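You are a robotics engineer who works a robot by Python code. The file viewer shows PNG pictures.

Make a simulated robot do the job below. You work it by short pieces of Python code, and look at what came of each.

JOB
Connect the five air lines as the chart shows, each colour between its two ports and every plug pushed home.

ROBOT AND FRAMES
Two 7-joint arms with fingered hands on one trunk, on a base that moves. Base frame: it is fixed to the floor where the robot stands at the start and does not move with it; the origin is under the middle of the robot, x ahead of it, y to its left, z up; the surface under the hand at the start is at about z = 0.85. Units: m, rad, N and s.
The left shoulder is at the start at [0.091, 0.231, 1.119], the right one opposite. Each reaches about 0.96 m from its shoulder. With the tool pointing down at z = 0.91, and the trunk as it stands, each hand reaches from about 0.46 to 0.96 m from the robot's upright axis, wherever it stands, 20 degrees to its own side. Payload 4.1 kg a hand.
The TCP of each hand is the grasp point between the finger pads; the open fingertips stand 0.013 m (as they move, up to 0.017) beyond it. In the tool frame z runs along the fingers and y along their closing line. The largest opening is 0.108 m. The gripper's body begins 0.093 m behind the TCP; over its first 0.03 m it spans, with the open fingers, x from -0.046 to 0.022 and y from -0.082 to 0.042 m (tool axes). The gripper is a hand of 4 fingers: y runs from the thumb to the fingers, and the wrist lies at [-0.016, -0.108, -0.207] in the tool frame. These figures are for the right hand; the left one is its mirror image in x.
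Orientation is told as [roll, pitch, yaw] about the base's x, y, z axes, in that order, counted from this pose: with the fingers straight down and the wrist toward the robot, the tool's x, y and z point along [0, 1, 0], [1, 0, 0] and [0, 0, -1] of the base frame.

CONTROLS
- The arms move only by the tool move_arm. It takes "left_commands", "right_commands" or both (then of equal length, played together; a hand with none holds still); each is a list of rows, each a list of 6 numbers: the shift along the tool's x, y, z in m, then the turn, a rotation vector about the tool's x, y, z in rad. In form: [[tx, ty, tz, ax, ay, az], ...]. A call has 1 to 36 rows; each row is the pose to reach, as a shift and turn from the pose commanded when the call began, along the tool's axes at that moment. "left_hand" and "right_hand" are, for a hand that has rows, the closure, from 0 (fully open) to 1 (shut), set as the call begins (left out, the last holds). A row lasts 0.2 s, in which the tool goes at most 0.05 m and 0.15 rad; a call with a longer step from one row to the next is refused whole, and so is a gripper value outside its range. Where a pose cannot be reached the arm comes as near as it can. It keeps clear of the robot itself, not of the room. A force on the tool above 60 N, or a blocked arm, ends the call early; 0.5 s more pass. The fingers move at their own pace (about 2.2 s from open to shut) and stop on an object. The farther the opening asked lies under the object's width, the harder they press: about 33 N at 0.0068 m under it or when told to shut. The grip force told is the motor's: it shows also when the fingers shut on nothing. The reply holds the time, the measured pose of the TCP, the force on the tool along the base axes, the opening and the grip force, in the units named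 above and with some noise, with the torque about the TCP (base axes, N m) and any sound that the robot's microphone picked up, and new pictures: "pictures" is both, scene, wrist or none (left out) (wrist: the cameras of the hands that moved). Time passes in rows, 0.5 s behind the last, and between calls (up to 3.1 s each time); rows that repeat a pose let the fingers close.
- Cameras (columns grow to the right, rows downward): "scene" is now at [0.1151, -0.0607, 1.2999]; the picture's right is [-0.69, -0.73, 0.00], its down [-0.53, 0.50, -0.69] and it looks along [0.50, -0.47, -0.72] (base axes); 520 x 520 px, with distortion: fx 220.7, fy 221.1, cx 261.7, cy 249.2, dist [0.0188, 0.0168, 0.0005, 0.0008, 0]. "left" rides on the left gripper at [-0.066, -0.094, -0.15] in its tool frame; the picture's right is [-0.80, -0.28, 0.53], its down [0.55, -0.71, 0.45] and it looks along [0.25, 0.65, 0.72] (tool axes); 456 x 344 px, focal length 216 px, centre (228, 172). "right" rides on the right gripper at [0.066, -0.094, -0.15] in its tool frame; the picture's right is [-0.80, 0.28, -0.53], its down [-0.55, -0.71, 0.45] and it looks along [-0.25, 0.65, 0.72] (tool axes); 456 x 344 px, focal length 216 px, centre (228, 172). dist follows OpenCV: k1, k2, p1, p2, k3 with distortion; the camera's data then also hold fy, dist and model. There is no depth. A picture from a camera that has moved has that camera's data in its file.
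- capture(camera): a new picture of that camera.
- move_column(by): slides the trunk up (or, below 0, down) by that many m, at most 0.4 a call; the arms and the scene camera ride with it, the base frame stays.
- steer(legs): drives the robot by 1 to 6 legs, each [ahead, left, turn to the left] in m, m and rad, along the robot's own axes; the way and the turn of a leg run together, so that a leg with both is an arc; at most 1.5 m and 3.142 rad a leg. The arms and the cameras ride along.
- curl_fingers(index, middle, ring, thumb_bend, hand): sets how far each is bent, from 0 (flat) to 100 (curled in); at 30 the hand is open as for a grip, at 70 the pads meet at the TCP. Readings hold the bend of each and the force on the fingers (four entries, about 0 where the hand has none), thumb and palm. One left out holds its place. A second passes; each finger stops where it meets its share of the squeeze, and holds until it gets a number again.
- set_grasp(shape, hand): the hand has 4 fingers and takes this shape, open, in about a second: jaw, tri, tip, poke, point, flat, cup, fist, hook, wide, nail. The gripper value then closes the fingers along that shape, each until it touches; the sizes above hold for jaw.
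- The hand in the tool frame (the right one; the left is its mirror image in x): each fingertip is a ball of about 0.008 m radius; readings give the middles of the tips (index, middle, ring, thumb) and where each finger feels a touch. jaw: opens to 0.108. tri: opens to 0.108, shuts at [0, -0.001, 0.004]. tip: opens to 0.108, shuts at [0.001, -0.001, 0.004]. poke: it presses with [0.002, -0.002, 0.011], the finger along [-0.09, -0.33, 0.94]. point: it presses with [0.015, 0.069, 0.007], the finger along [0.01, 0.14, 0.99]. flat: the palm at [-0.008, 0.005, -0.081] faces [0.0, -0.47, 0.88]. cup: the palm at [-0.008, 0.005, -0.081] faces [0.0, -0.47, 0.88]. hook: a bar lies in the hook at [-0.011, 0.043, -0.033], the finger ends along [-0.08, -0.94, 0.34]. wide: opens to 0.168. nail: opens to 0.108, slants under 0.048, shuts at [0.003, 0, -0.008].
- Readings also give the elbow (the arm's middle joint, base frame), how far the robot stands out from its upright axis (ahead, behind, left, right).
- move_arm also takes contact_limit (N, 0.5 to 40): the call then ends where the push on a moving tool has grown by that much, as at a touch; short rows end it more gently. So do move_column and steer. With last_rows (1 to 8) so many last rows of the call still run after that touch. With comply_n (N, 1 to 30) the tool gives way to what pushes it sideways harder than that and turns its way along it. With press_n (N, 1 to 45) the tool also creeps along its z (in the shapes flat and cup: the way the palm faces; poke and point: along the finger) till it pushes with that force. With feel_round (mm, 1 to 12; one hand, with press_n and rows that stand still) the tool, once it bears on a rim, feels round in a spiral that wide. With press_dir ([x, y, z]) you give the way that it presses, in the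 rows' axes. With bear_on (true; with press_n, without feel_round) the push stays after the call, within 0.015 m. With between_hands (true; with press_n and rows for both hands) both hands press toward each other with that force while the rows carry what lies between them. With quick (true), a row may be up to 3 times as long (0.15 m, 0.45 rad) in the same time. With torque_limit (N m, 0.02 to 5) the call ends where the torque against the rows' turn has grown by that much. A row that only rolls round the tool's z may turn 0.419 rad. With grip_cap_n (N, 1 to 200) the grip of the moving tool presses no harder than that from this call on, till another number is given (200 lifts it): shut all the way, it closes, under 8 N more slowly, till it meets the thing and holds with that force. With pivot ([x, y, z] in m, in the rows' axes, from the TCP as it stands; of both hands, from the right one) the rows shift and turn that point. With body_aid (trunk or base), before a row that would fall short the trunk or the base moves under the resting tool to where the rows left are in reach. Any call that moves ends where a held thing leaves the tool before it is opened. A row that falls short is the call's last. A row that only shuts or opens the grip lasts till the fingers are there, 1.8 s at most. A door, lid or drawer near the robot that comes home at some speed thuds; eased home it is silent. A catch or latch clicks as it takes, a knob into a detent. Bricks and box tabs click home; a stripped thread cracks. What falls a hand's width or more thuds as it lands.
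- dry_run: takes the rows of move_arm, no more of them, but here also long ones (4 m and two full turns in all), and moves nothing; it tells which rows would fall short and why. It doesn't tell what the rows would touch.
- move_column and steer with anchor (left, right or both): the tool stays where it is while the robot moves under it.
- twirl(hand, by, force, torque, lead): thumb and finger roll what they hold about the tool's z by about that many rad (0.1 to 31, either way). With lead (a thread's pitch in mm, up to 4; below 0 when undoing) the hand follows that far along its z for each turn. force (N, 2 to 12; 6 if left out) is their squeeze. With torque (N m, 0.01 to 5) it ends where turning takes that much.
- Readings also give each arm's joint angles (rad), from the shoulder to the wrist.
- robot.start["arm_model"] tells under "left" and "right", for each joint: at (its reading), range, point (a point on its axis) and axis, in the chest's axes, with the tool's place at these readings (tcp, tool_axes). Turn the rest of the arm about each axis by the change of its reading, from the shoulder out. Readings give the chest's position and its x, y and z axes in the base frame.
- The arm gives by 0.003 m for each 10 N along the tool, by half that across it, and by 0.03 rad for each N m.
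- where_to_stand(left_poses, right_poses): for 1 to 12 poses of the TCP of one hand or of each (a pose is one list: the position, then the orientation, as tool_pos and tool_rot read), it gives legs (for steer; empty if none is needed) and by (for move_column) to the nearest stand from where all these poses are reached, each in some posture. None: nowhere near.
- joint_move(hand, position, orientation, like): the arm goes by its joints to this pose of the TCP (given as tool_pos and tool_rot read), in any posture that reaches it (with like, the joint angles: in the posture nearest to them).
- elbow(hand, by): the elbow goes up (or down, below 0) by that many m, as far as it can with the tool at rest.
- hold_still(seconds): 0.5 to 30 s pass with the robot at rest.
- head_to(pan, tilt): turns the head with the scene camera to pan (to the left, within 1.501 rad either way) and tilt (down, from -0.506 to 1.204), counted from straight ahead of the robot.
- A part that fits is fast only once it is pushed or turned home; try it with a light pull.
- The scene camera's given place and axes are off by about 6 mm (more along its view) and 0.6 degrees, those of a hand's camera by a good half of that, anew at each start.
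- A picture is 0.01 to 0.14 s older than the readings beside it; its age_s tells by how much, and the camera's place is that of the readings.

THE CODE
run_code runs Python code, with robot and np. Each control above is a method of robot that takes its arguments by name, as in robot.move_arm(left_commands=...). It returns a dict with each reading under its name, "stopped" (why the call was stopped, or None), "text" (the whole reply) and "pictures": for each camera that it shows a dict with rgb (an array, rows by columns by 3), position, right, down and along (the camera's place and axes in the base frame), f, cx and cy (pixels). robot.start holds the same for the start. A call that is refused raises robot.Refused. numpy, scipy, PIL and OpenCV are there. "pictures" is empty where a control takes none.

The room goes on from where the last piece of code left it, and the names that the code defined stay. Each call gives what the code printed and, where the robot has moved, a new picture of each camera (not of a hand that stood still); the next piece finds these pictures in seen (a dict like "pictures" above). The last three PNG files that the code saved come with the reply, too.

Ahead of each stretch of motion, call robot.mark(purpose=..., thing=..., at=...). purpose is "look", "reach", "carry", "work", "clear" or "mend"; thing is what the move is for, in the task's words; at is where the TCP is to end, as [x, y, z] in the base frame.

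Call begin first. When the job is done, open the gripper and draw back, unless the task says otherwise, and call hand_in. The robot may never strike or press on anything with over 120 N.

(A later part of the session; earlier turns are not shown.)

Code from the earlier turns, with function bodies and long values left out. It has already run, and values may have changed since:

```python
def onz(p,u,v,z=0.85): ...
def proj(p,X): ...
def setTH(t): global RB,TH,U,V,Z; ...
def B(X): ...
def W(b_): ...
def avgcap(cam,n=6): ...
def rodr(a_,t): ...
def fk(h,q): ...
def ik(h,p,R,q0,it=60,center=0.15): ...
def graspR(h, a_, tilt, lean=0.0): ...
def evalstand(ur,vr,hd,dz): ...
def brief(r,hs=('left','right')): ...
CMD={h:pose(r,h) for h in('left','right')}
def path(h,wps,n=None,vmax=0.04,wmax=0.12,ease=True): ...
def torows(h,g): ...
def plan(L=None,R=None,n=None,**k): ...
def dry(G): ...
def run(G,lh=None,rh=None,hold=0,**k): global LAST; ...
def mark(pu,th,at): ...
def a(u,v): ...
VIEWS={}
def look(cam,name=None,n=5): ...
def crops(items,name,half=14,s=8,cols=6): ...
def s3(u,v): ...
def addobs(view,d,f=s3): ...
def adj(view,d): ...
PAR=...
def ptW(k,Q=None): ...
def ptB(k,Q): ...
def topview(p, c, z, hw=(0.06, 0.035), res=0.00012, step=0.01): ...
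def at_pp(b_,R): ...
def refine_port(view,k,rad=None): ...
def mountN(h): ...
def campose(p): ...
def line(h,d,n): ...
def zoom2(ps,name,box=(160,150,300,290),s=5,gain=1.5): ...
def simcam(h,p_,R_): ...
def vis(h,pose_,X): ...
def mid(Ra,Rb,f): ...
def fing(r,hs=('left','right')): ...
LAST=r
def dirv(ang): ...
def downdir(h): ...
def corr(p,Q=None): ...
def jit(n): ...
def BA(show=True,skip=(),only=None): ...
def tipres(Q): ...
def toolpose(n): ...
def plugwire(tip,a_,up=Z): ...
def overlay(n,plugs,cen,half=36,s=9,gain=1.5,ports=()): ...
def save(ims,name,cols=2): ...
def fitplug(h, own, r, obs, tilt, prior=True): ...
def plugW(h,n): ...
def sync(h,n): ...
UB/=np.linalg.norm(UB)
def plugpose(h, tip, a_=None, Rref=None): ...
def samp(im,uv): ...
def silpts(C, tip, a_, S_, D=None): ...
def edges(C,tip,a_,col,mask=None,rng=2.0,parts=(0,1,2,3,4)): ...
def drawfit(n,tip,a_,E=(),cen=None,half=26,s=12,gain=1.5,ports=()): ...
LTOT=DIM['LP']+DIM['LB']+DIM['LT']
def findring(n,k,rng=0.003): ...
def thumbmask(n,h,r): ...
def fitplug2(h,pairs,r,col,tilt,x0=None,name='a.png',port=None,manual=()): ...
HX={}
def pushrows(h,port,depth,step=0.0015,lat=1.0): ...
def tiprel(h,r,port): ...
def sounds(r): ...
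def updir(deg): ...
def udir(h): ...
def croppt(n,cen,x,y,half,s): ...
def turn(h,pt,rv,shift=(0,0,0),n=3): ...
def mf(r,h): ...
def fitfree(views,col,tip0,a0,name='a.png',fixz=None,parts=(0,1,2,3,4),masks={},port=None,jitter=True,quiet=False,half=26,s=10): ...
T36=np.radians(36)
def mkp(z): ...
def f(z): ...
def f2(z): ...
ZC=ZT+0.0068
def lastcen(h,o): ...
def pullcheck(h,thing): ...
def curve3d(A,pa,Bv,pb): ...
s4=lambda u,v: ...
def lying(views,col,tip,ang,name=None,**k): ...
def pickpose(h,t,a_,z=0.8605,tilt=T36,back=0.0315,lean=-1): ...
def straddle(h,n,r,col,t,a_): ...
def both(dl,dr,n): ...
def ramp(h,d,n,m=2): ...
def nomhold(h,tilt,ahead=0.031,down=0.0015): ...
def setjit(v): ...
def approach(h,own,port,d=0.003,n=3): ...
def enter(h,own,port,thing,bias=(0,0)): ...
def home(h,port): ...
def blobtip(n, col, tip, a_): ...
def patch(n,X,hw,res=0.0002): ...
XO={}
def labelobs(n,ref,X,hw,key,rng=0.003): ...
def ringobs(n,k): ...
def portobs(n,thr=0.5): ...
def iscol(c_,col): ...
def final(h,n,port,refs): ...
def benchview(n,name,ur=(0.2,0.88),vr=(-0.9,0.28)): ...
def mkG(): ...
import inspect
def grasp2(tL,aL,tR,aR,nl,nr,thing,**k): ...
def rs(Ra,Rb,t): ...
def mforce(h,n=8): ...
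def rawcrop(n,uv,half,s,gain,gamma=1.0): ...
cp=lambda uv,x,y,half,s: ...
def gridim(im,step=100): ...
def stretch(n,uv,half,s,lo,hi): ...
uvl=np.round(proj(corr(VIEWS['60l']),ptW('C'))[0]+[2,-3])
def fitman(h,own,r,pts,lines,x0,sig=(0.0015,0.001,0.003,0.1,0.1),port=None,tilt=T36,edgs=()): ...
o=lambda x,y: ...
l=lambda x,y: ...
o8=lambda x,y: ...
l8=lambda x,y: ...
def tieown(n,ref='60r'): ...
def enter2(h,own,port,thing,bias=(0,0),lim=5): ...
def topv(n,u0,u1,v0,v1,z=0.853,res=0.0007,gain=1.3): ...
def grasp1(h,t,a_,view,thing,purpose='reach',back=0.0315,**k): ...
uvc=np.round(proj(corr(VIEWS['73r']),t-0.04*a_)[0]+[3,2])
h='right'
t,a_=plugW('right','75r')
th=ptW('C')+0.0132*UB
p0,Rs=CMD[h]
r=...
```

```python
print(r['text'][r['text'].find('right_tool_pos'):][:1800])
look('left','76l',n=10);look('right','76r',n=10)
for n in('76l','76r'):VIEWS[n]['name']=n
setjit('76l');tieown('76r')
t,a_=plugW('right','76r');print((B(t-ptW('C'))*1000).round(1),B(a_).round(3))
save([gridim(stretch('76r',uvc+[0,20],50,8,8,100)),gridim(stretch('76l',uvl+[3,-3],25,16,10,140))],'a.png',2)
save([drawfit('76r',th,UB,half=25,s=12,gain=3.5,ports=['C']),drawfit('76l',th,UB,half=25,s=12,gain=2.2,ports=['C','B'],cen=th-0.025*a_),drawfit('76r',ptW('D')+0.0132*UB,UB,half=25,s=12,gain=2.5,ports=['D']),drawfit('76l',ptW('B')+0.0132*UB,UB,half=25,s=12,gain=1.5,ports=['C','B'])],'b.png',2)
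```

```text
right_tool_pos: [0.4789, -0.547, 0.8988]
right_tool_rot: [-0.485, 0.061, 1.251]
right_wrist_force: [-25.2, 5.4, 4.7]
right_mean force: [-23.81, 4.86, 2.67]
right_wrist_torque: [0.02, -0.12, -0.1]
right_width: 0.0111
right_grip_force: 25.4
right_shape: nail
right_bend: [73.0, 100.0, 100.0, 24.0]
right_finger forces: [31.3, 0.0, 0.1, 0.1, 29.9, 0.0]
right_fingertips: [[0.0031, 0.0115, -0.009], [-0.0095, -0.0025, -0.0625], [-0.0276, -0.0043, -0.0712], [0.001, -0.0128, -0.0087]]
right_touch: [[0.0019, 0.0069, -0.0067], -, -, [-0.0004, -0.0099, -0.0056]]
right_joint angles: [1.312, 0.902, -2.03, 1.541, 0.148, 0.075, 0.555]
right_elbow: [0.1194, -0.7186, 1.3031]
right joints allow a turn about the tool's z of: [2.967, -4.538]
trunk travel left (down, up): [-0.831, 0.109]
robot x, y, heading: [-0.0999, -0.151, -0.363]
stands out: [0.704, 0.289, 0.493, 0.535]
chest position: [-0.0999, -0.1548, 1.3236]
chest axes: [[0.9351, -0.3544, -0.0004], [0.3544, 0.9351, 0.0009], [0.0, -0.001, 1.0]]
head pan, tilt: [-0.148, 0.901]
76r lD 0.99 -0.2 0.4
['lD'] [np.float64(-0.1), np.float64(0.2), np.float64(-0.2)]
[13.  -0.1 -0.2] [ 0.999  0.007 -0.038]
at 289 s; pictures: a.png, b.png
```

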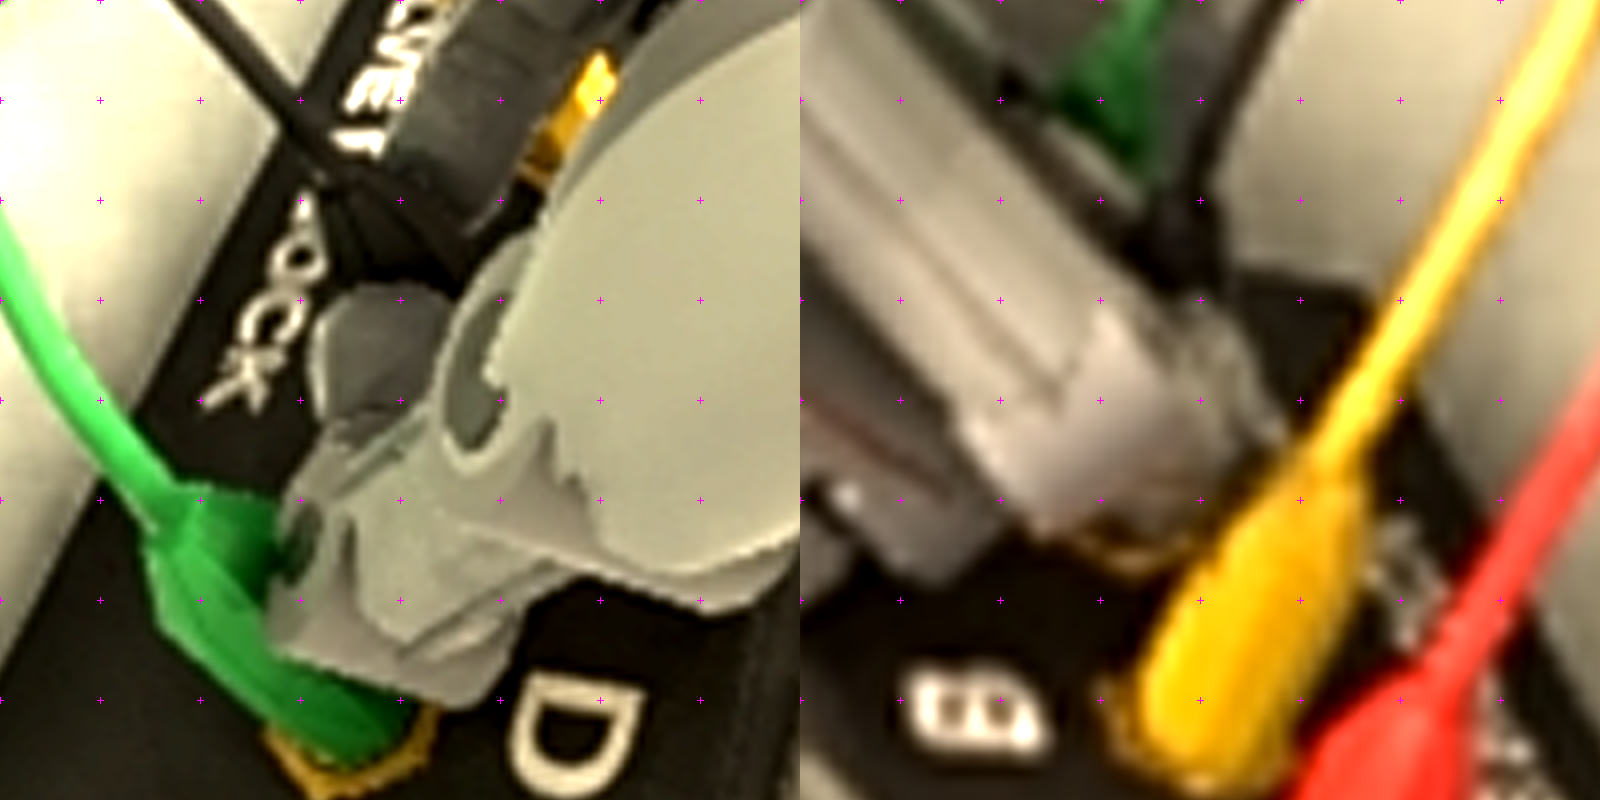

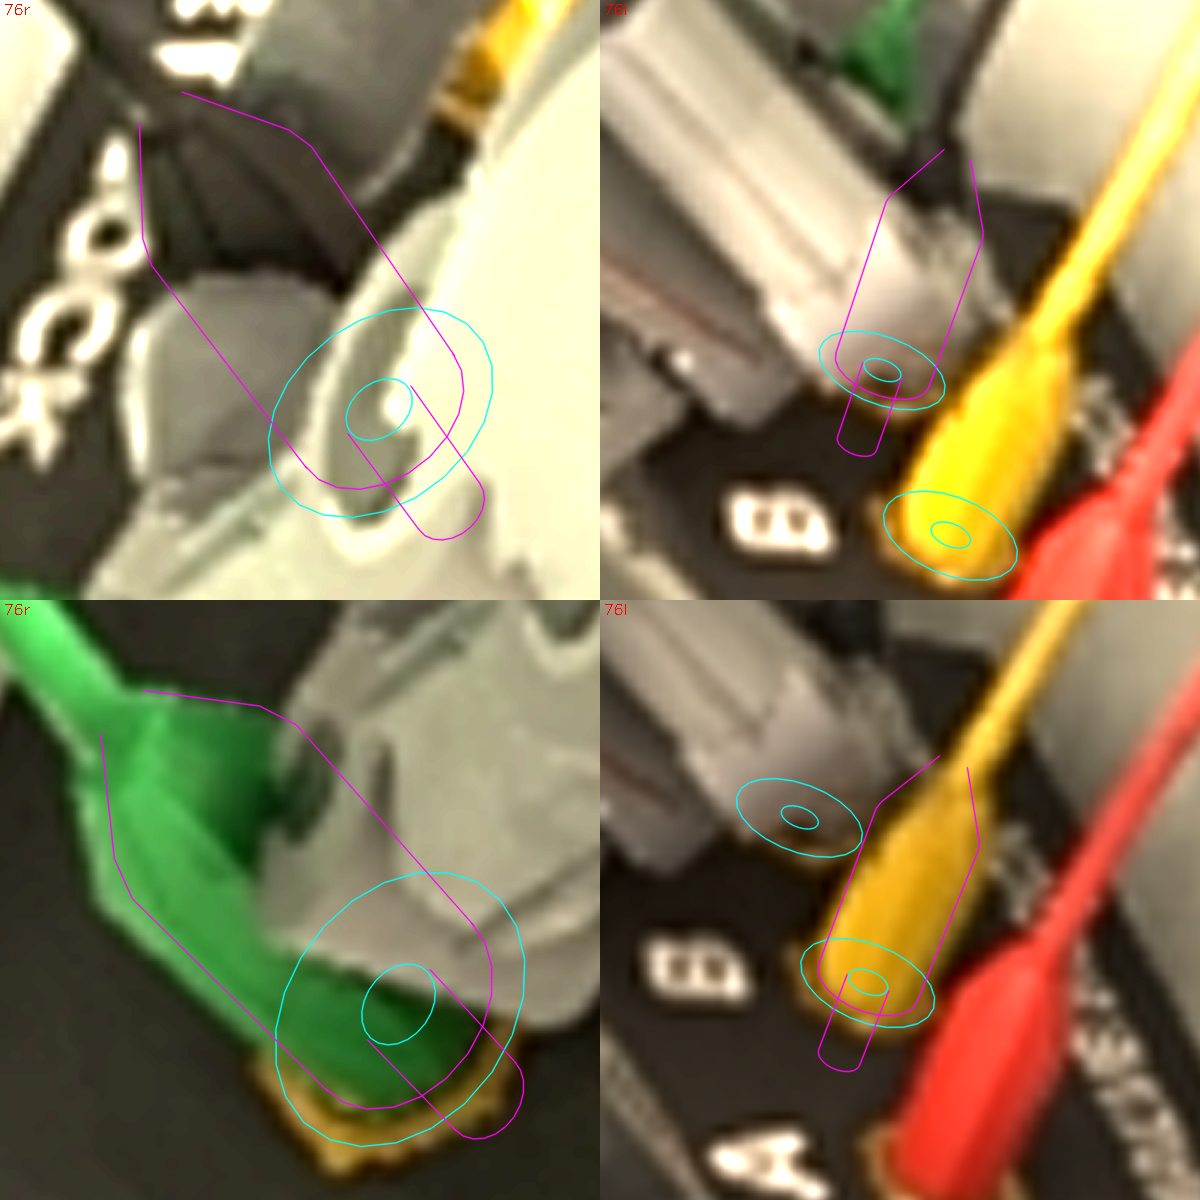

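```python
mark('work','black plug into valve C, press home',CMD['right'][0]+0.002*UB)
p0,Rs=CMD[h]
r=run({h:[(p0-0.0004*V+0.0004*Z,Rs)]*6},rh=1.0,grip_cap_n=200,press_n=32,press_dir=udir(h));brief(r,[h]);fing(r,[h]);print(mf(r,h),tiprel(h,r,'C'),sounds(r),'torque',B(r['right_wrist_torque']).round(3))
if sounds(r): r=pullcheck('right','black plug in valve C');fing(r,['right'])
```

```text
t 290.3 stopped None
right B [ 0.6377 -0.3522  0.8997] rpy [-0.487, 0.06, 1.256] F(uvz) [-31.2  -4.6   1.7] w 0.011 gf 32.6 q [1.312, 0.897, -2.032, 1.532, 0.15, 0.082, 0.553] elbow [ 0.36 -0.63  1.3 ]
right [39.1, 0.0, 2.5, 0.0, 36.4, 0.0] [0.0031, 0.0115, -0.009] [0.001, -0.0128, -0.0087] [[0.0005, 0.0068, -0.0055], None, [-0.0351, 0.0187, -0.0314], [-0.0022, -0.009, -0.0045]]
[-30.4  -4.3   2. ] [14.6 -0.8  0.8] [] torque [ 0.109 -0.269  0.   ]
at 290 s; pictures: scene
```

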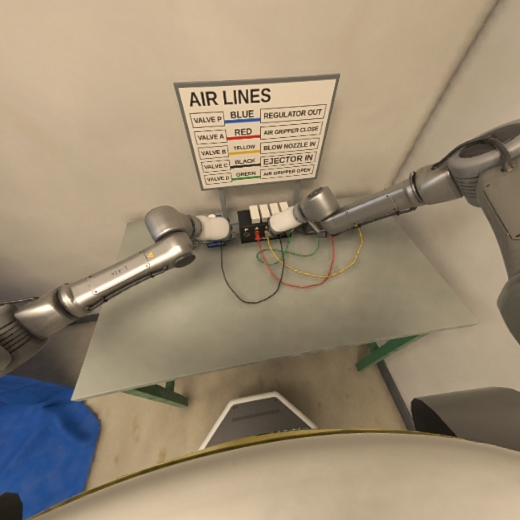

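```python
print([k for k in r if k not in LAST or not k.startswith(('left','right'))])
look('left','77l',n=12);look('right','77r',n=12)
for n in('77l','77r'):VIEWS[n]['name']=n
setjit('77l');tieown('77r')
t,a_=plugW('right','77r');print((B(t-ptW('C'))*1000).round(1),B(a_).round(3))
ims=[]
for n in('74','75','76','77'):
    ims.append(drawfit(n+'r',th,UB,half=20,s=10,gain=4.0,cen=th-0.04*UB))
for n in('74','75','76','77'):
    ims.append(drawfit(n+'l',th,UB,half=25,s=8,gain=2.2,ports=['C','B'],cen=th-0.02*UB+0.012*V))
save(ims,'a.png',4)
```

```text
['stopped', 'text', 't', 'trunk travel left (down, up)', 'robot x, y, heading', 'stands out', 'chest position', 'chest axes', 'head pan, tilt', 'pictures']
77r lD 0.98 -0.4 1.4000000000000001
['lD'] [np.float64(-0.4), np.float64(0.3), np.float64(-1.0)]
[14.3 -0.1 -0.1] [ 0.999  0.011 -0.037]
at 290 s; pictures: a.png
```

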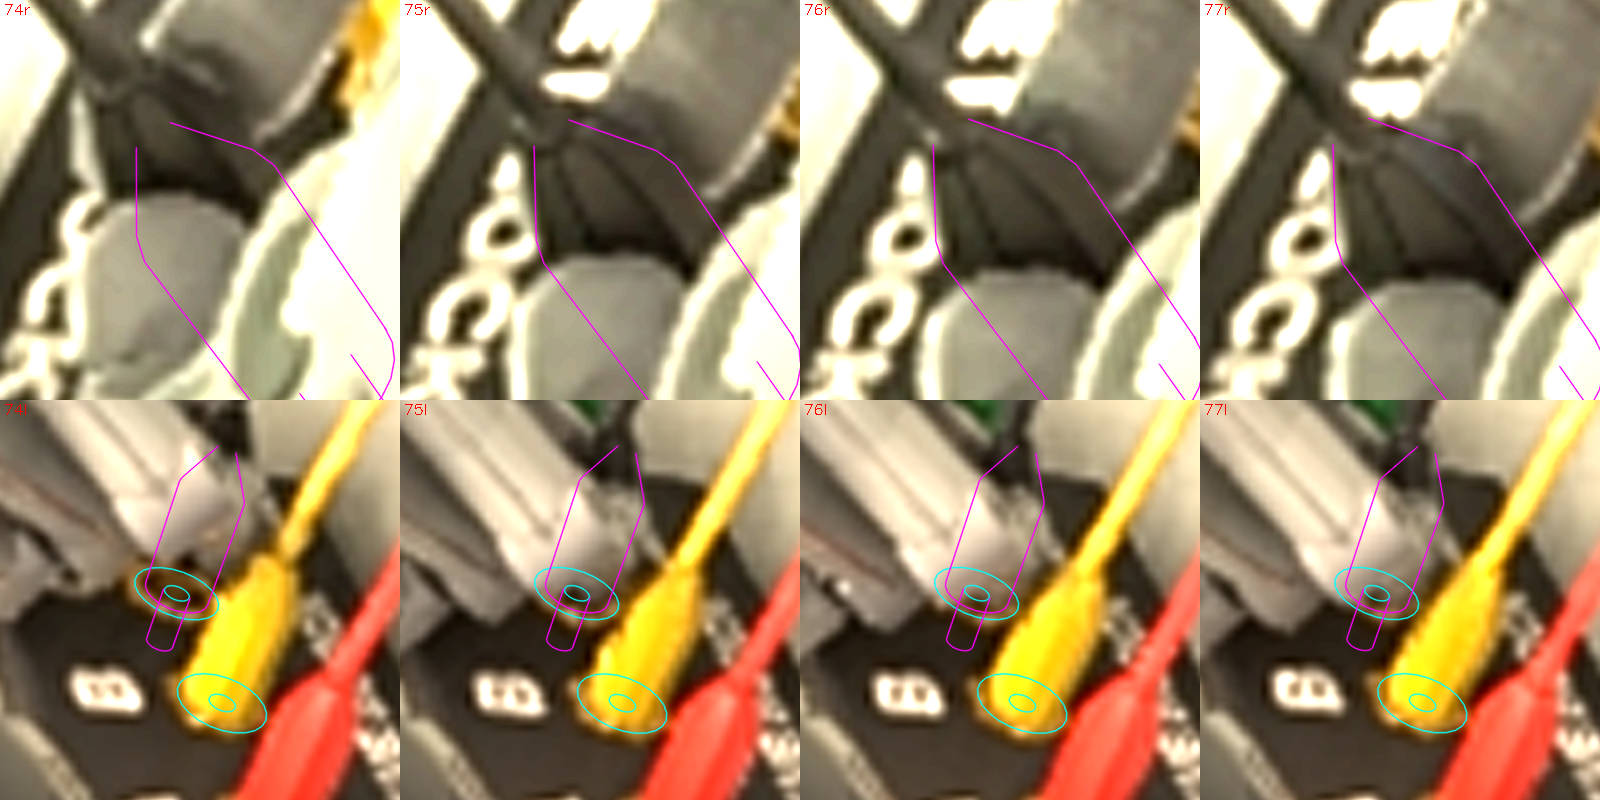

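```python
r=pullcheck('right','black plug in valve C');brief(r,['right']);fing(r,['right'])
look('left','78l',n=12);look('right','78r',n=12)
for n in('78l','78r'):VIEWS[n]['name']=n
setjit('78l');tieown('78r')
t,a_=plugW('right','78r');print((B(t-ptW('C'))*1000).round(1),B(a_).round(3))
ims=[]
for n in('74','77','78'):
    ims.append(drawfit(n+'r',th,UB,half=25,s=10,gain=4.0,cen=th-0.04*UB))
for n in('74','77','78'):
    ims.append(drawfit(n+'l',th,UB,half=25,s=10,gain=2.2,ports=['C','B'],cen=th-0.02*UB+0.012*V))
save(ims,'a.png',3)
```

```text
pull [ 9.7  1.1 -0.1] [-2.1 -1.2  0.6] [] None [ 0.6338 -0.3524  0.899 ]
t 291.8 stopped None
right B [ 0.6338 -0.3524  0.899 ] rpy [-0.491, 0.066, 1.248] F(uvz) [ 9.7  1.1 -0.1] w 0.0071 gf 33.4 q [1.309, 0.922, -2.021, 1.58, 0.134, 0.04, 0.552] elbow [ 0.35 -0.64  1.31]
right [30.4, 0.0, 0.0, 0.1, 27.4, 0.0] [0.0031, 0.011, -0.0077] [0.0011, -0.0114, -0.0085] [[0.001, 0.0067, -0.0064], None, None, [-0.001, -0.0064, -0.0049]]
78r lD 0.99 -1.8 0.8
['lD'] [np.float64(-0.2), np.float64(1.6), np.float64(-0.3)]
[10.7 -1.2  0.6] [ 1.     0.002 -0.031]
at 292 s; pictures: scene, right, a.png
```

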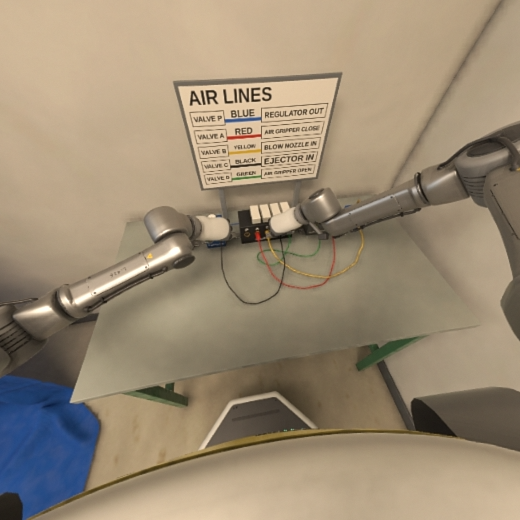

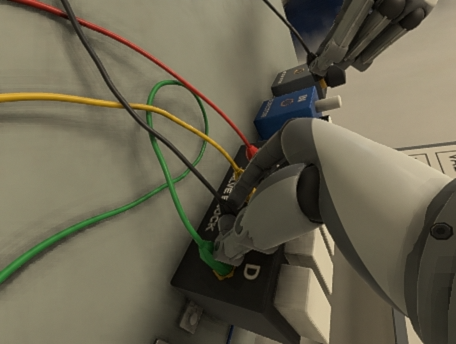

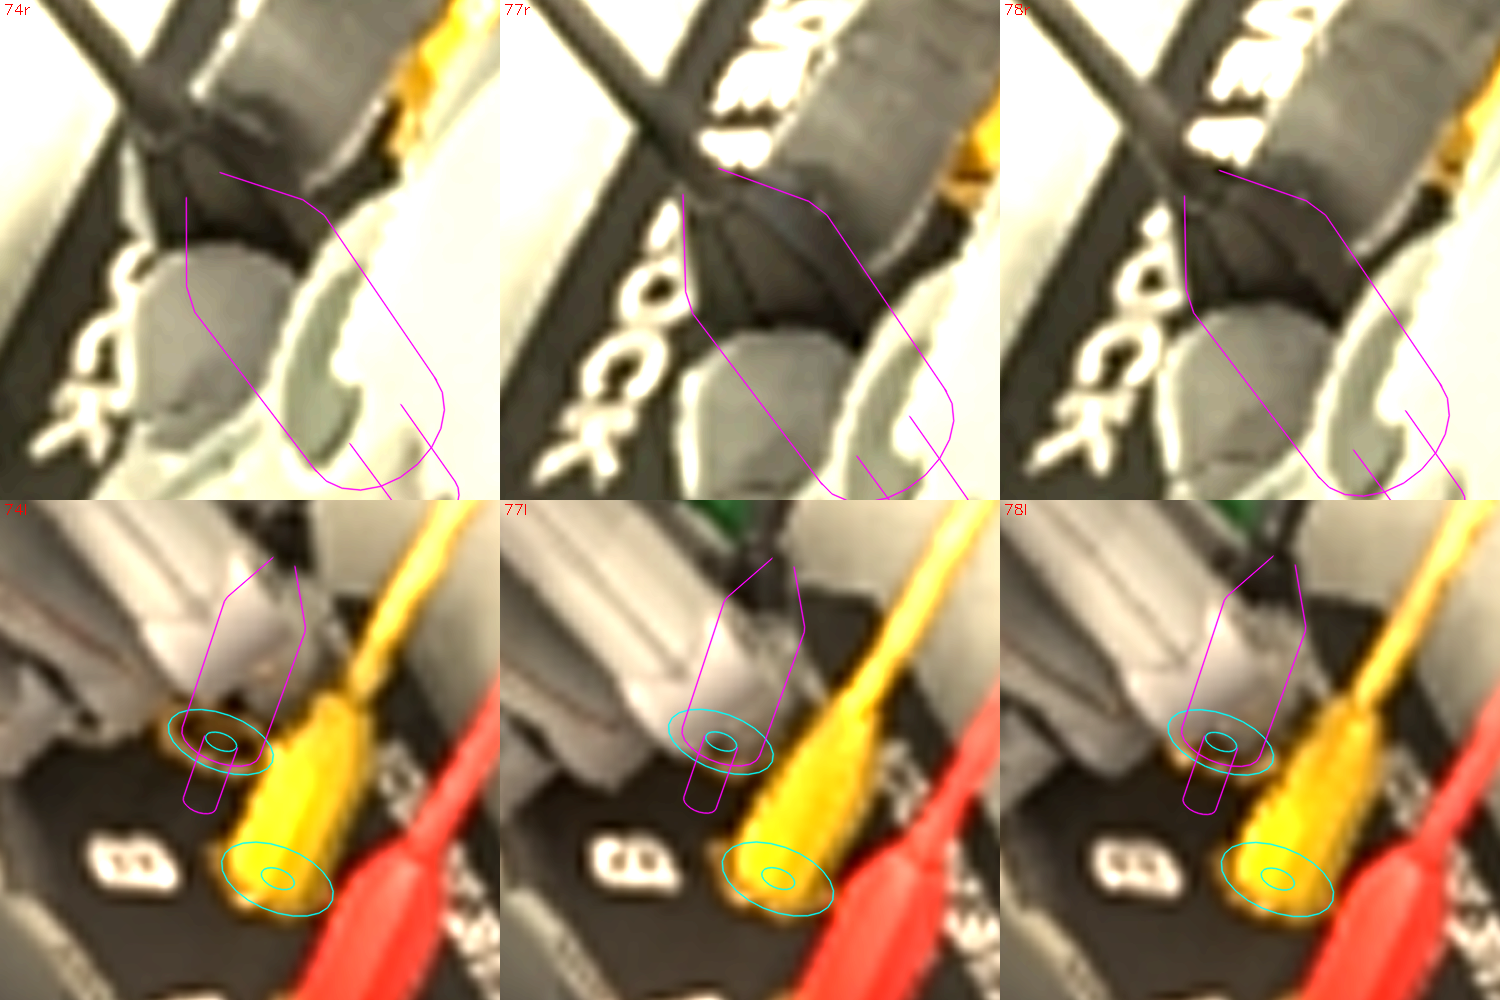

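```python
p0,Rs=CMD['right']
mark('clear','black plug at valve C',p0+W((-0.012,0,0.035)))
r=run({'right':[(p0+0.001*UB,Rs),(p0+0.001*UB+0.001*Z,Rs),(p0+0.002*Z,Rs)]},rh=0.84);brief(r,['right']);fing(r,['right']);print(sounds(r))
look('left','79l',n=6);VIEWS['79l']['name']='79l'
sync('left','79l')
RLf=graspR('left',UB,T36,0.)
gL=plugpose('left',ptW('EJ')-0.010*UB,Rref=RLf)
RRo=graspR('right',UB,T36,0.)
p0,Rs=CMD['right']
GR=[(p0+W((-0.004,0,0.018)),Rs),(p0+W((-0.012,0,0.04)),Rs),at_pp((0.60,-0.335,0.965),RRo)]
GL=[(gL[0]+W((-0.012,-0.005,0.025)),gL[1]),gL]
G=plan(L=GL,R=GR,n=9)
print(dry(G).split('\n')[0],B(gL[0]))
mark('carry','black line to ejector IN',gL[0])
r=run(G,lh=1.0,grip_cap_n=12);brief(r);fing(r);print(sounds(r))
look('left','80l',n=10);look('right','80r',n=10)
fitplug2('left',[('52l',None),('80l','80r')],r,'black',T36,x0=HX['left'],port='EJ')
```

```text
t 292.9 stopped None
right B [ 0.6303 -0.3527  0.901 ] rpy [-0.488, 0.067, 1.252] F(uvz) [ 0.2 -1.   1.3] w 0.017 gf 0.1 q [1.311, 0.927, -2.023, 1.59, 0.133, 0.038, 0.553] elbow [ 0.36 -0.64  1.31]
right [1.1, 0.1, 0.1, 0.1, 0.2, 0.0] [0.002, 0.0159, -0.0075] [0.0012, -0.0175, -0.0081] [[0.0, 0.0368, -0.0087], None, None, None]
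[]
every row is in reach [ 0.6154 -0.1166  0.8989]
t 295.2 stopped None
left B [ 0.6163 -0.1168  0.8992] rpy [0.626, -0.001, -1.913] F(uvz) [-0.7  0.2 -0.4] w 0.0087 gf 5.2 q [0.621, 0.656, -0.986, 1.815, 0.648, -0.726, -0.583] elbow [0.27 0.24 1.08]
right B [ 0.6017 -0.3349  0.9581] rpy [-0.626, 0.003, 1.225] F(uvz) [0.6 0.3 0.4] w 0.0159 gf 0.0 q [1.211, 1.061, -1.826, 1.836, -0.01, -0.155, 0.55] elbow [ 0.32 -0.68  1.3 ]
left [4.5, 0.1, 0.1, 0.0, 4.2, 0.0] [-0.003, 0.0135, -0.0077] [-0.0017, -0.0116, -0.0082] [[-0.0027, 0.0071, -0.0069], None, None, [-0.0025, -0.0054, -0.0034]]
right [0.1, 0.0, 0.0, 0.1, 0.0, 0.0] [0.0024, 0.0171, -0.007] [0.0011, -0.0176, -0.0097] None
[]
left ahead,y,down [34.7  1.3  3. ] yaw,pitchdown [-0.4  0. ] ± [2.6 2.2] tipB [ 0.6423 -0.1197  0.8996] aB [ 1.     0.012 -0.003]
{'52l': ([-0.1, 0.0, -1.1], ['OUT']), '80l': ([0.0, -0.3, -0.8], []), '80r': ([-0.1, -0.5, 0.2], ['C', 'D'])}
tip - port (u,v,z mm) [-9.  -2.5 -2.4]
at 295 s; pictures: scene, right, left, a.png
```

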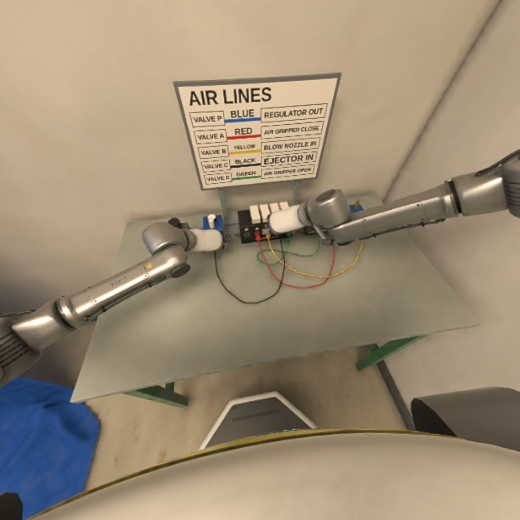

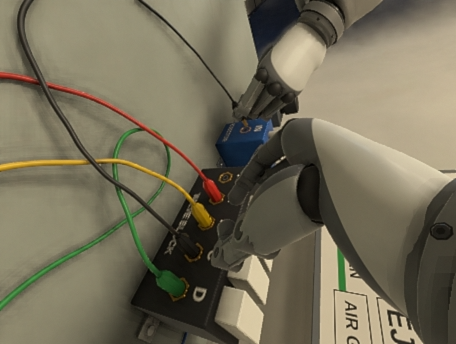

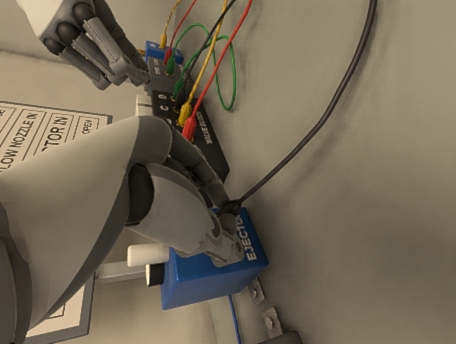

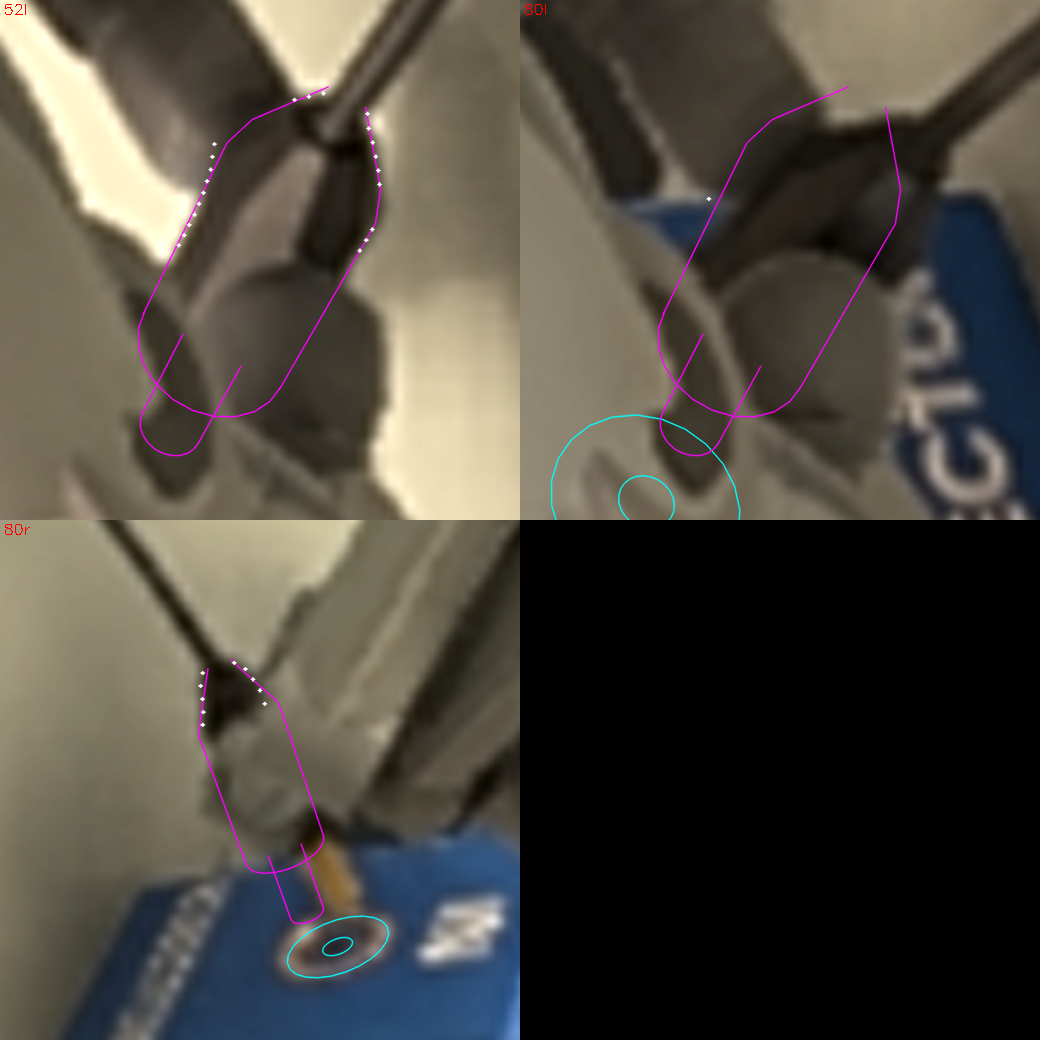

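```python
t0,a0=plugW('left','80l');cen=t0-0.027*a0
ol=lambda x,y:croppt('80l',cen,x-520,y,26,10);orr=lambda x,y:croppt('80r',cen,x,y-520,26,10)
pts=[('80l',LTOT,ol(920,142),0.5),('80r',LTOT,orr(222,665),0.6),('80r',0.0,orr(345,903),0.5)]
lines=[('80r',orr(325,850),0.3)]
ed=[('80l',2,ol(830,128),0.5),('80l',1,ol(735,207),0.5),('80l',2,ol(930,240),0.7)]
t,a_=fitman('left','80l',r,pts,lines,np.array([0.034,0,0.004,0,-0.1]),sig=(0.003,0.002,0.003,0.3,0.3),port='EJ',edgs=ed)
save([drawfit('80l',t,a_,half=30,s=10,gain=2.0,ports=['EJ']),drawfit('80r',t,a_,half=25,s=12,gain=2.0,ports=['EJ'])],'a.png')
th=lambda k:ptW(k)+0.0132*UB
save([overlay('80r',[(th(k),UB) for k in 'ABCD'],ptW('C')-0.015*UB+0.01*V,half=70,s=7,gain=2.2)],'b.png',1)
```

```text
ahead,y,down [34.3 -1.7  3.2] yaw,pitchdown [  3.2 -14.4] aB [ 0.969 -0.049  0.241] res [ 0.1 -0.9 -0.3  0.2 -0.5 -0.4 -0.1 -2.7 -1.2  0.8 -1.1  1.3 -1.4  0.5  1.5]
tip - port [-10.5  -1.5   5.7] ± [0.5 1.  0.7]
at 295 s; pictures: a.png, b.png
```

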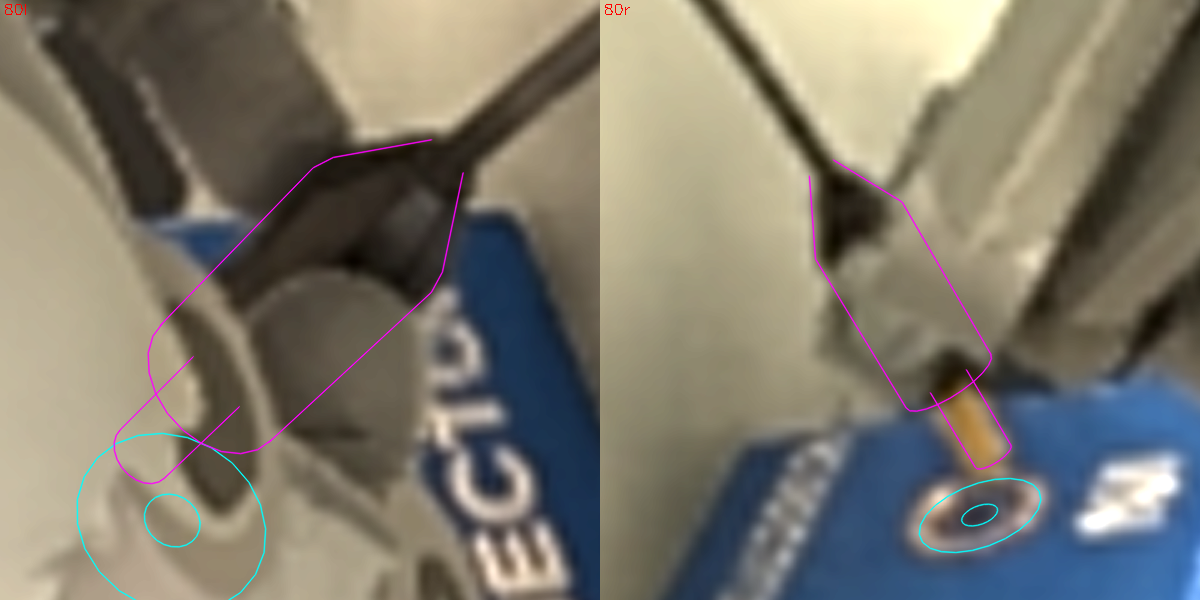

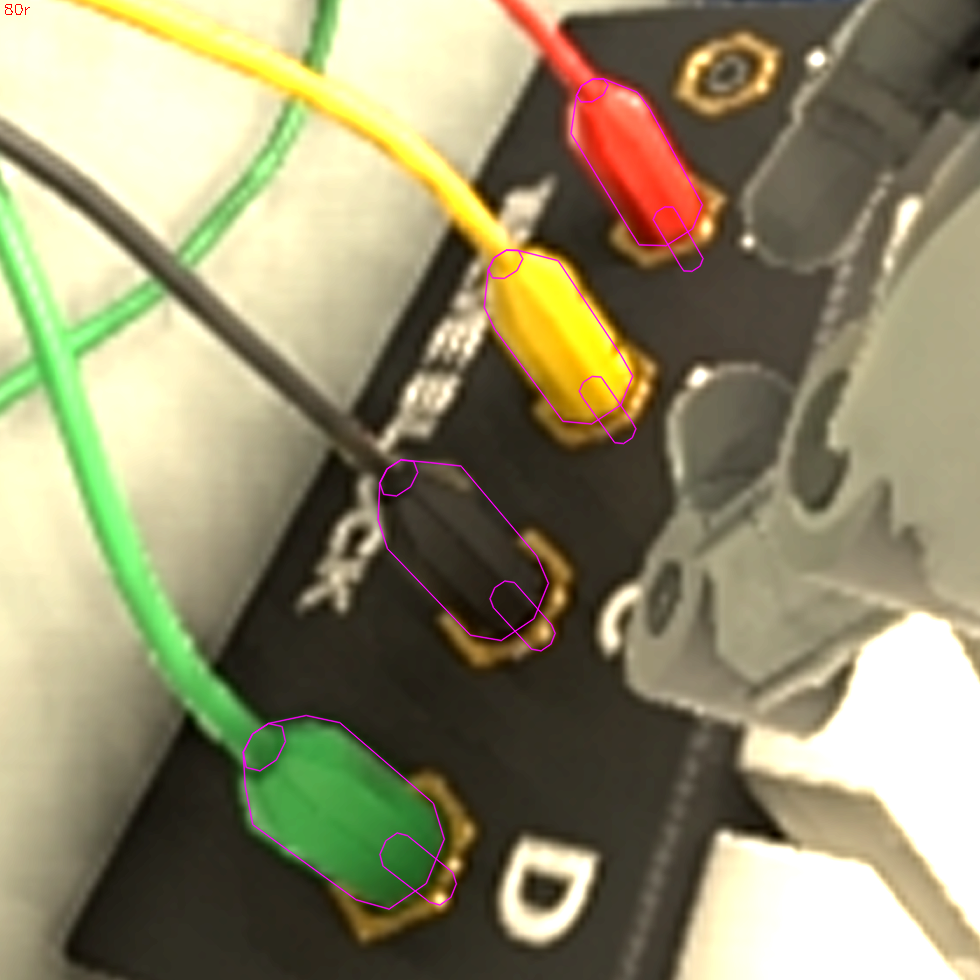

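```python
setjit('79l');print(findring('80r','EJ')[1:])
XE=ptW('EJ')-0.033*Z+0.002*UB+0.012*V
def tieEJ(n):
    labelobs(n,'79l',XE,(0.012,0.006),'lE',rng=0.004);print(setjit(n),[round(PAR[f'j{n}_{i}']*1000,1) for i in range(3)])
tieEJ('80l')
XO.setdefault('80r',{})['EJ']=findring('80r','EJ')[0]
fitplug2('left',[('80l','80r')],r,'black',T36,x0=HX['left'],port='EJ',manual=[('80r',0.0,orr(345,903),0.5)])
```

```text
(0.29439324140548706, array([ 1., -1.]))
80l lE 0.82 -2.0 -1.6
['lE'] [np.float64(1.2), np.float64(0.7), np.float64(0.1)]
left ahead,y,down [34.1 -0.9  4.7] yaw,pitchdown [  3.4 -13.5] ± [1.9 1.2] tipB [ 0.6419 -0.1184  0.9068] aB [ 0.973 -0.054  0.226]
{'80l': ([1.2, 1.1, 0.2], ['lE']), '80r': ([0.1, -0.5, -0.0], ['C', 'D', 'EJ'])}
tip - port (u,v,z mm) [-9.4 -1.2  4.8]
at 295 s; pictures: a.png
```

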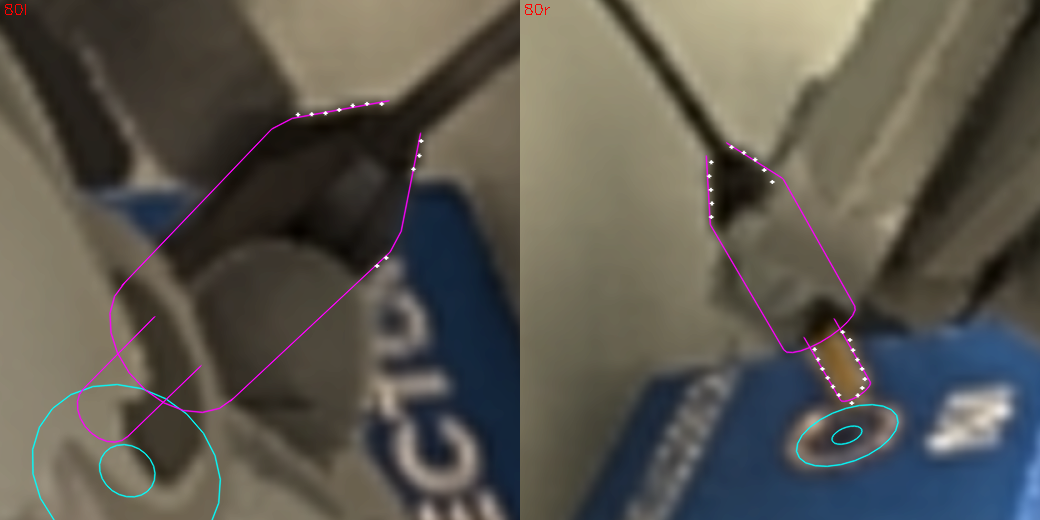

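```python
sync('left','80l');p0,Rs=CMD['left']
g=at_pp((0.588,-0.117,0.867),graspR('left',UB,T36,np.radians(-1)))
G=plan(L=[(p0+W((-0.012,0,-0.006)),Rs),(g[0]+0.012*Z,g[1]),g],n=6)
mark('mend','black plug, rest it on the bench to regrip',g[0]-0.004*Z)
r=run(G);brief(r,['left']);fing(r,['left'])
if not r['stopped']:
    r=run(line('left',(0,0,-0.005),3),contact_limit=2);brief(r,['left']);fing(r,['left'])
    r=run(line('left',(0,0,0),3),lh=0.76);brief(r,['left']);fing(r,['left'])
look('left','81l',n=8);look('right','81r',n=8)
for n in('81l','81r'):VIEWS[n]['name']=n
setjit('81r');t,a_=plugW('left','81l');t[2]=ZC;a_[2]=0;a_/=np.linalg.norm(a_);cen=t-0.027*a_
save([gridim(drawfit('81l',t,a_,half=40,s=8,gain=1.6)),gridim(drawfit('81r',t,a_,half=20,s=16,gain=1.8))],'a.png',2)
```

```text
t 297.0 stopped None
left B [ 0.5932 -0.1161  0.8612] rpy [0.631, -0.017, -1.917] F(uvz) [ 0.1 -0.1 -0.6] w 0.0081 gf 5.6 q [0.539, 0.637, -1.002, 1.794, 0.578, -0.661, -0.597] elbow [0.25 0.24 1.06]
left [3.7, 0.0, 0.0, 0.0, 3.7, 0.0] [-0.003, 0.0134, -0.0064] [-0.0021, -0.011, -0.0097] [[-0.0027, 0.0078, -0.005], None, None, [-0.0029, -0.0044, -0.0018]]
t 298.4 stopped stopped in row 3 (left hand): the force on the tool changed by as much as was asked; the commanded pose now lies on the row's line, as far along as the tool got
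left B [ 0.594  -0.1172  0.8602] rpy [0.631, -0.017, -1.917] F(uvz) [-0.5  0.   1.1] w 0.0076 gf 7.5 q [0.539, 0.634, -1.004, 1.785, 0.578, -0.656, -0.599] elbow [0.25 0.24 1.06]
left [5.5, 0.0, 0.1, 0.0, 5.5, 0.0] [-0.0033, 0.0117, -0.0073] [-0.0021, -0.011, -0.0097] [[-0.003, 0.0072, -0.0039], None, None, [-0.0049, -0.0059, -0.0033]]
t 300.1 stopped None
left B [ 0.5941 -0.1173  0.8599] rpy [0.631, -0.017, -1.917] F(uvz) [-0.2  0.2  0.2] w 0.0258 gf 0.0 q [0.539, 0.632, -1.004, 1.785, 0.576, -0.654, -0.599] elbow [0.25 0.24 1.06]
left [0.0, 0.0, 0.0, 0.0, 0.1, 0.1] [-0.001, 0.0209, -0.0072] [-0.0003, -0.021, -0.0082] None
at 300 s; pictures: scene, left, a.png
```

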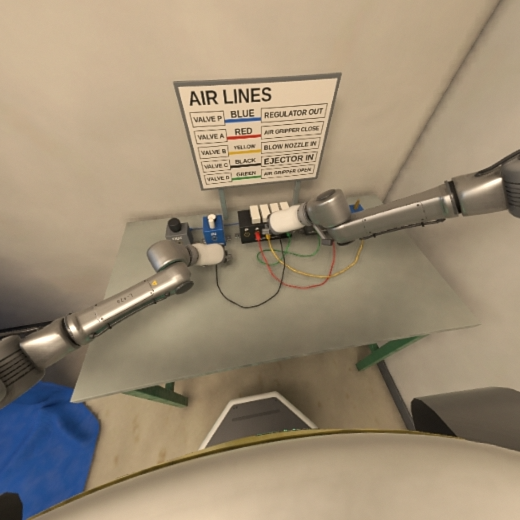

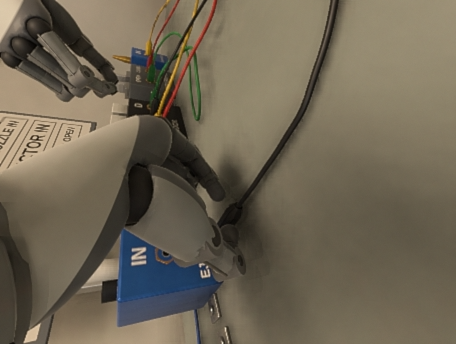

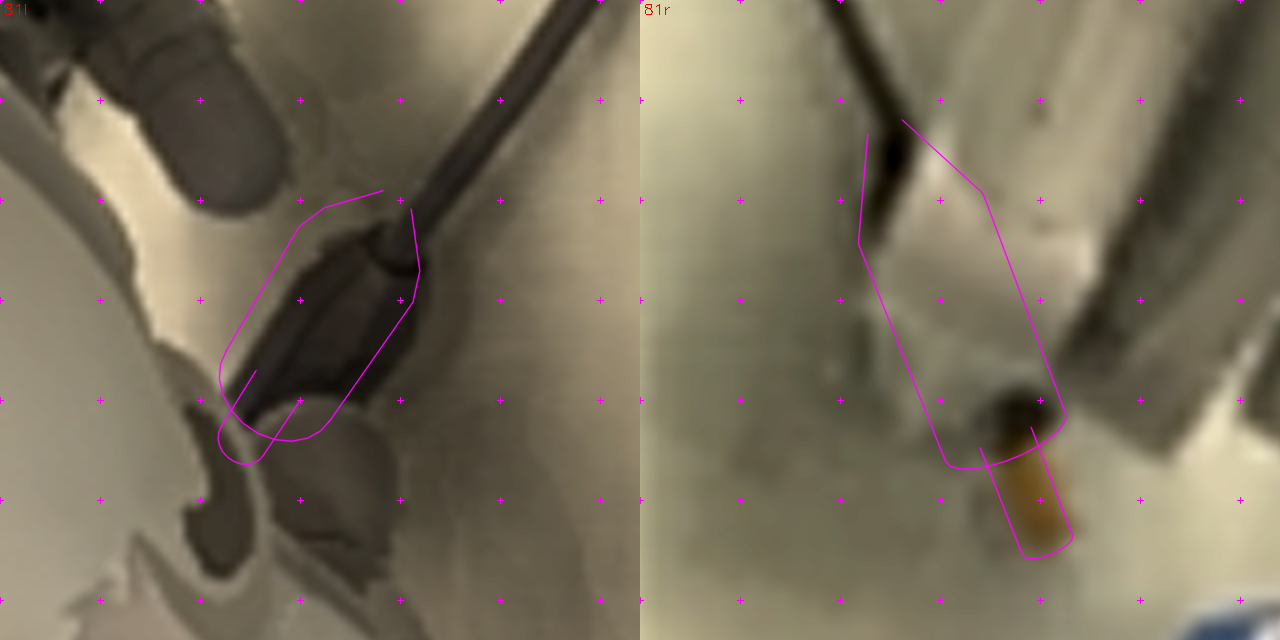

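```python
rear=onz(corr(VIEWS['81l']),*croppt('81l',cen,402,240,40,8),ZC)
tipr=croppt('81r',cen,1048-640,538,20,16);Cr=corr(VIEWS['81r'])
best=min(((np.linalg.norm(proj(Cr,rear+LTOT*(np.cos(y)*U+np.sin(y)*V))[0]-tipr),y) for y in np.radians(np.arange(-30,30,0.5))));print(B(rear),best[0],np.degrees(best[1]))
a0=np.cos(best[1])*U+np.sin(best[1])*V
t,a_,ims=fitfree2(['81l'],'black',rear+LTOT*a0,a0,fixz=ZC,name=None,half=25,s=12,jitter=False,masks={'81l':thumbmask('81l','left',r)})
ims.append(drawfit('81r',t,a_,half=25,s=12));save(ims,'a.png',2)
pt,Rt=toolpose('81l');ft=np.array(r['left_fingertips']);m=pt+Rt@((ft[0]+ft[3])/2);print('pinch rel. tip (along, left, up)',np.round([(m-t)@a_*1000,(m-t)@np.cross(Z,a_)*1000,(m-t)[2]*1000],1))
```

```text
[ 0.5723 -0.1138  0.8571] 0.4193775991644418 -6.000000000000001
tip [ 0.6206 -0.1175  0.8571] a [ 0.996 -0.089 -0.   ] yaw -5.1 n [10] rms 0.23 
pinch rel. tip (along, left, up) [-32.1  -3.6   6.7]
at 300 s; pictures: a.png
```

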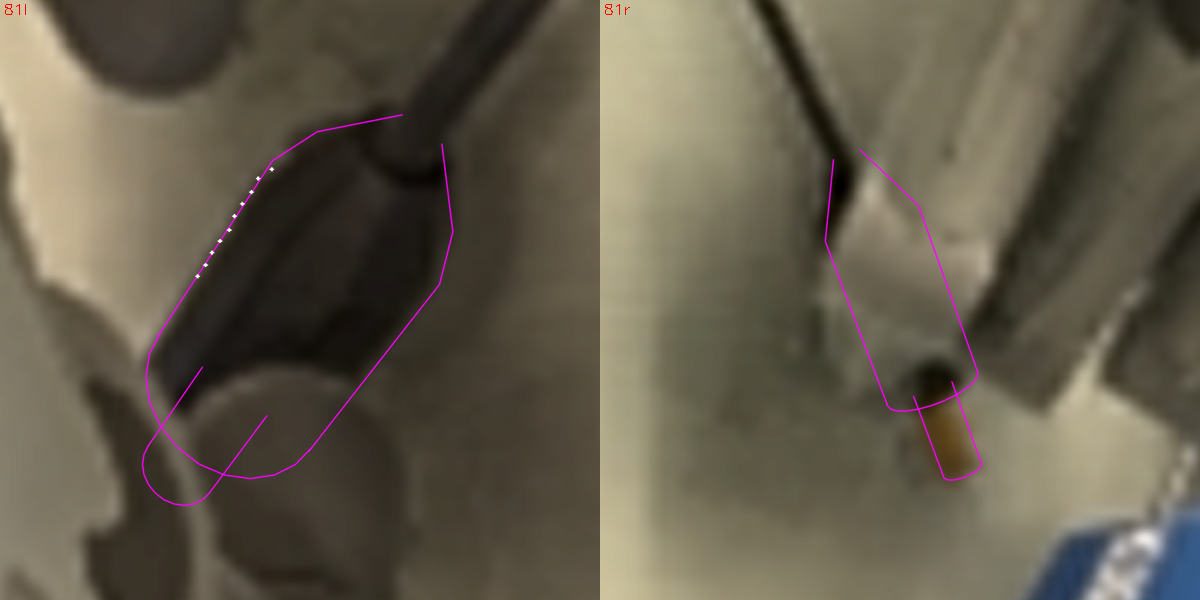

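```python
sync('left','81l');p0,Rs=CMD['left']
Rg=graspR('left',a_,T36,np.radians(-1));mloc=(ft[0]+ft[3])/2
g=(t-0.0315*a_+0.0042*Z-Rg@mloc,Rg);print(B(g[0])-B(p0))
mark('mend','black plug, grip anew',g[0])
r=run({'left':[((p0+g[0])/2+0.001*Z,rs(Rs,Rg,0.5)),g]});brief(r,['left']);fing(r,['left'])
r=run(line('left',(0,0,0),5),press_n=3);brief(r,['left']);fing(r,['left'])
r=run(line('left',(0,0,0),5),lh=1.0,grip_cap_n=10,press_n=3);fing(r,['left'])
nomhold('left',T36,0.032,0.002)
gL=plugpose('left',ptW('EJ')-0.008*UB,Rref=RLf)
mark('carry','black line to ejector IN',gL[0])
p0,Rs=CMD['left']
G=plan(L=[(p0+0.016*Z,Rs),(gL[0]+W((-0.008,0,-0.003)),gL[1]),gL],n=7)
r=run(G,grip_cap_n=12);brief(r,['left']);fing(r,['left'])
look('left','82l',n=10);look('right','82r',n=10)
for n in('82l','82r'):VIEWS[n]['name']=n
tieEJ('82l');setjit('82r')
fitplug2('left',[('82l','82r')],r,'black',T36,x0=HX['left'],port='EJ')
```

```text
[ 0.0008  0.0031 -0.0026]
t 301.0 stopped None
left B [ 0.5942 -0.1132  0.8567] rpy [0.632, -0.02, -2.005] F(uvz) [0.  0.9 0.2] w 0.0258 gf 0.1 q [0.593, 0.688, -1.065, 1.775, 0.717, -0.576, -0.702] elbow [0.26 0.26 1.08]
left [0.0, 0.0, 0.1, 0.1, 0.1, 0.0] [-0.001, 0.0209, -0.0072] [-0.0003, -0.021, -0.0082] None
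t 302.2 stopped None
left B [ 0.5976 -0.1147  0.8538] rpy [0.631, -0.022, -2.005] F(uvz) [0.1 0.7 1.7] w 0.0265 gf 0.2 q [0.6, 0.682, -1.068, 1.759, 0.728, -0.567, -0.71] elbow [0.26 0.25 1.08]
left [1.3, 0.0, 0.1, 0.0, 0.1, 0.1] [-0.001, 0.0209, -0.0072] [-0.0003, -0.021, -0.0082] [[-0.0055, 0.0183, 0.0015], None, None, None]
left [11.9, 0.0, 0.0, 0.0, 7.9, 0.1] [-0.0034, 0.0121, -0.0087] [-0.0004, -0.0135, -0.0086] [[-0.0043, 0.0068, -0.0046], None, None, [-0.0027, -0.0073, -0.0077]]
t 306.3 stopped None
left B [ 0.6177 -0.1159  0.8974] rpy [0.627, 0.004, -1.92] F(uvz) [ 0.   0.2 -0.8] w 0.0097 gf 5.3 q [0.635, 0.665, -1.009, 1.805, 0.653, -0.709, -0.581] elbow [0.28 0.25 1.09]
left [4.5, 0.0, 0.0, 0.0, 4.5, 0.0] [-0.003, 0.0123, -0.0071] [-0.0004, -0.0135, -0.0086] [[-0.0026, 0.0074, -0.0069], None, None, [-0.0011, -0.0072, -0.0075]]
82l lE 0.76 0.0 0.4
['lE'] [np.float64(-0.1), np.float64(0.1), np.float64(-0.2)]
left ahead,y,down [30.9  0.4  2.6] yaw,pitchdown [-1.2 -2.2] ± [2.5 2.8] tipB [ 0.641  -0.1148  0.9006] aB [0.999 0.018 0.035]
{'82l': ([0.0, -0.0, -0.3], ['lE']), '82r': ([0.2, -0.5, 0.2], ['P', 'C', 'D'])}
tip - port (u,v,z mm) [-10.3   2.5  -1.4]
at 306 s; pictures: scene, left, a.png
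```

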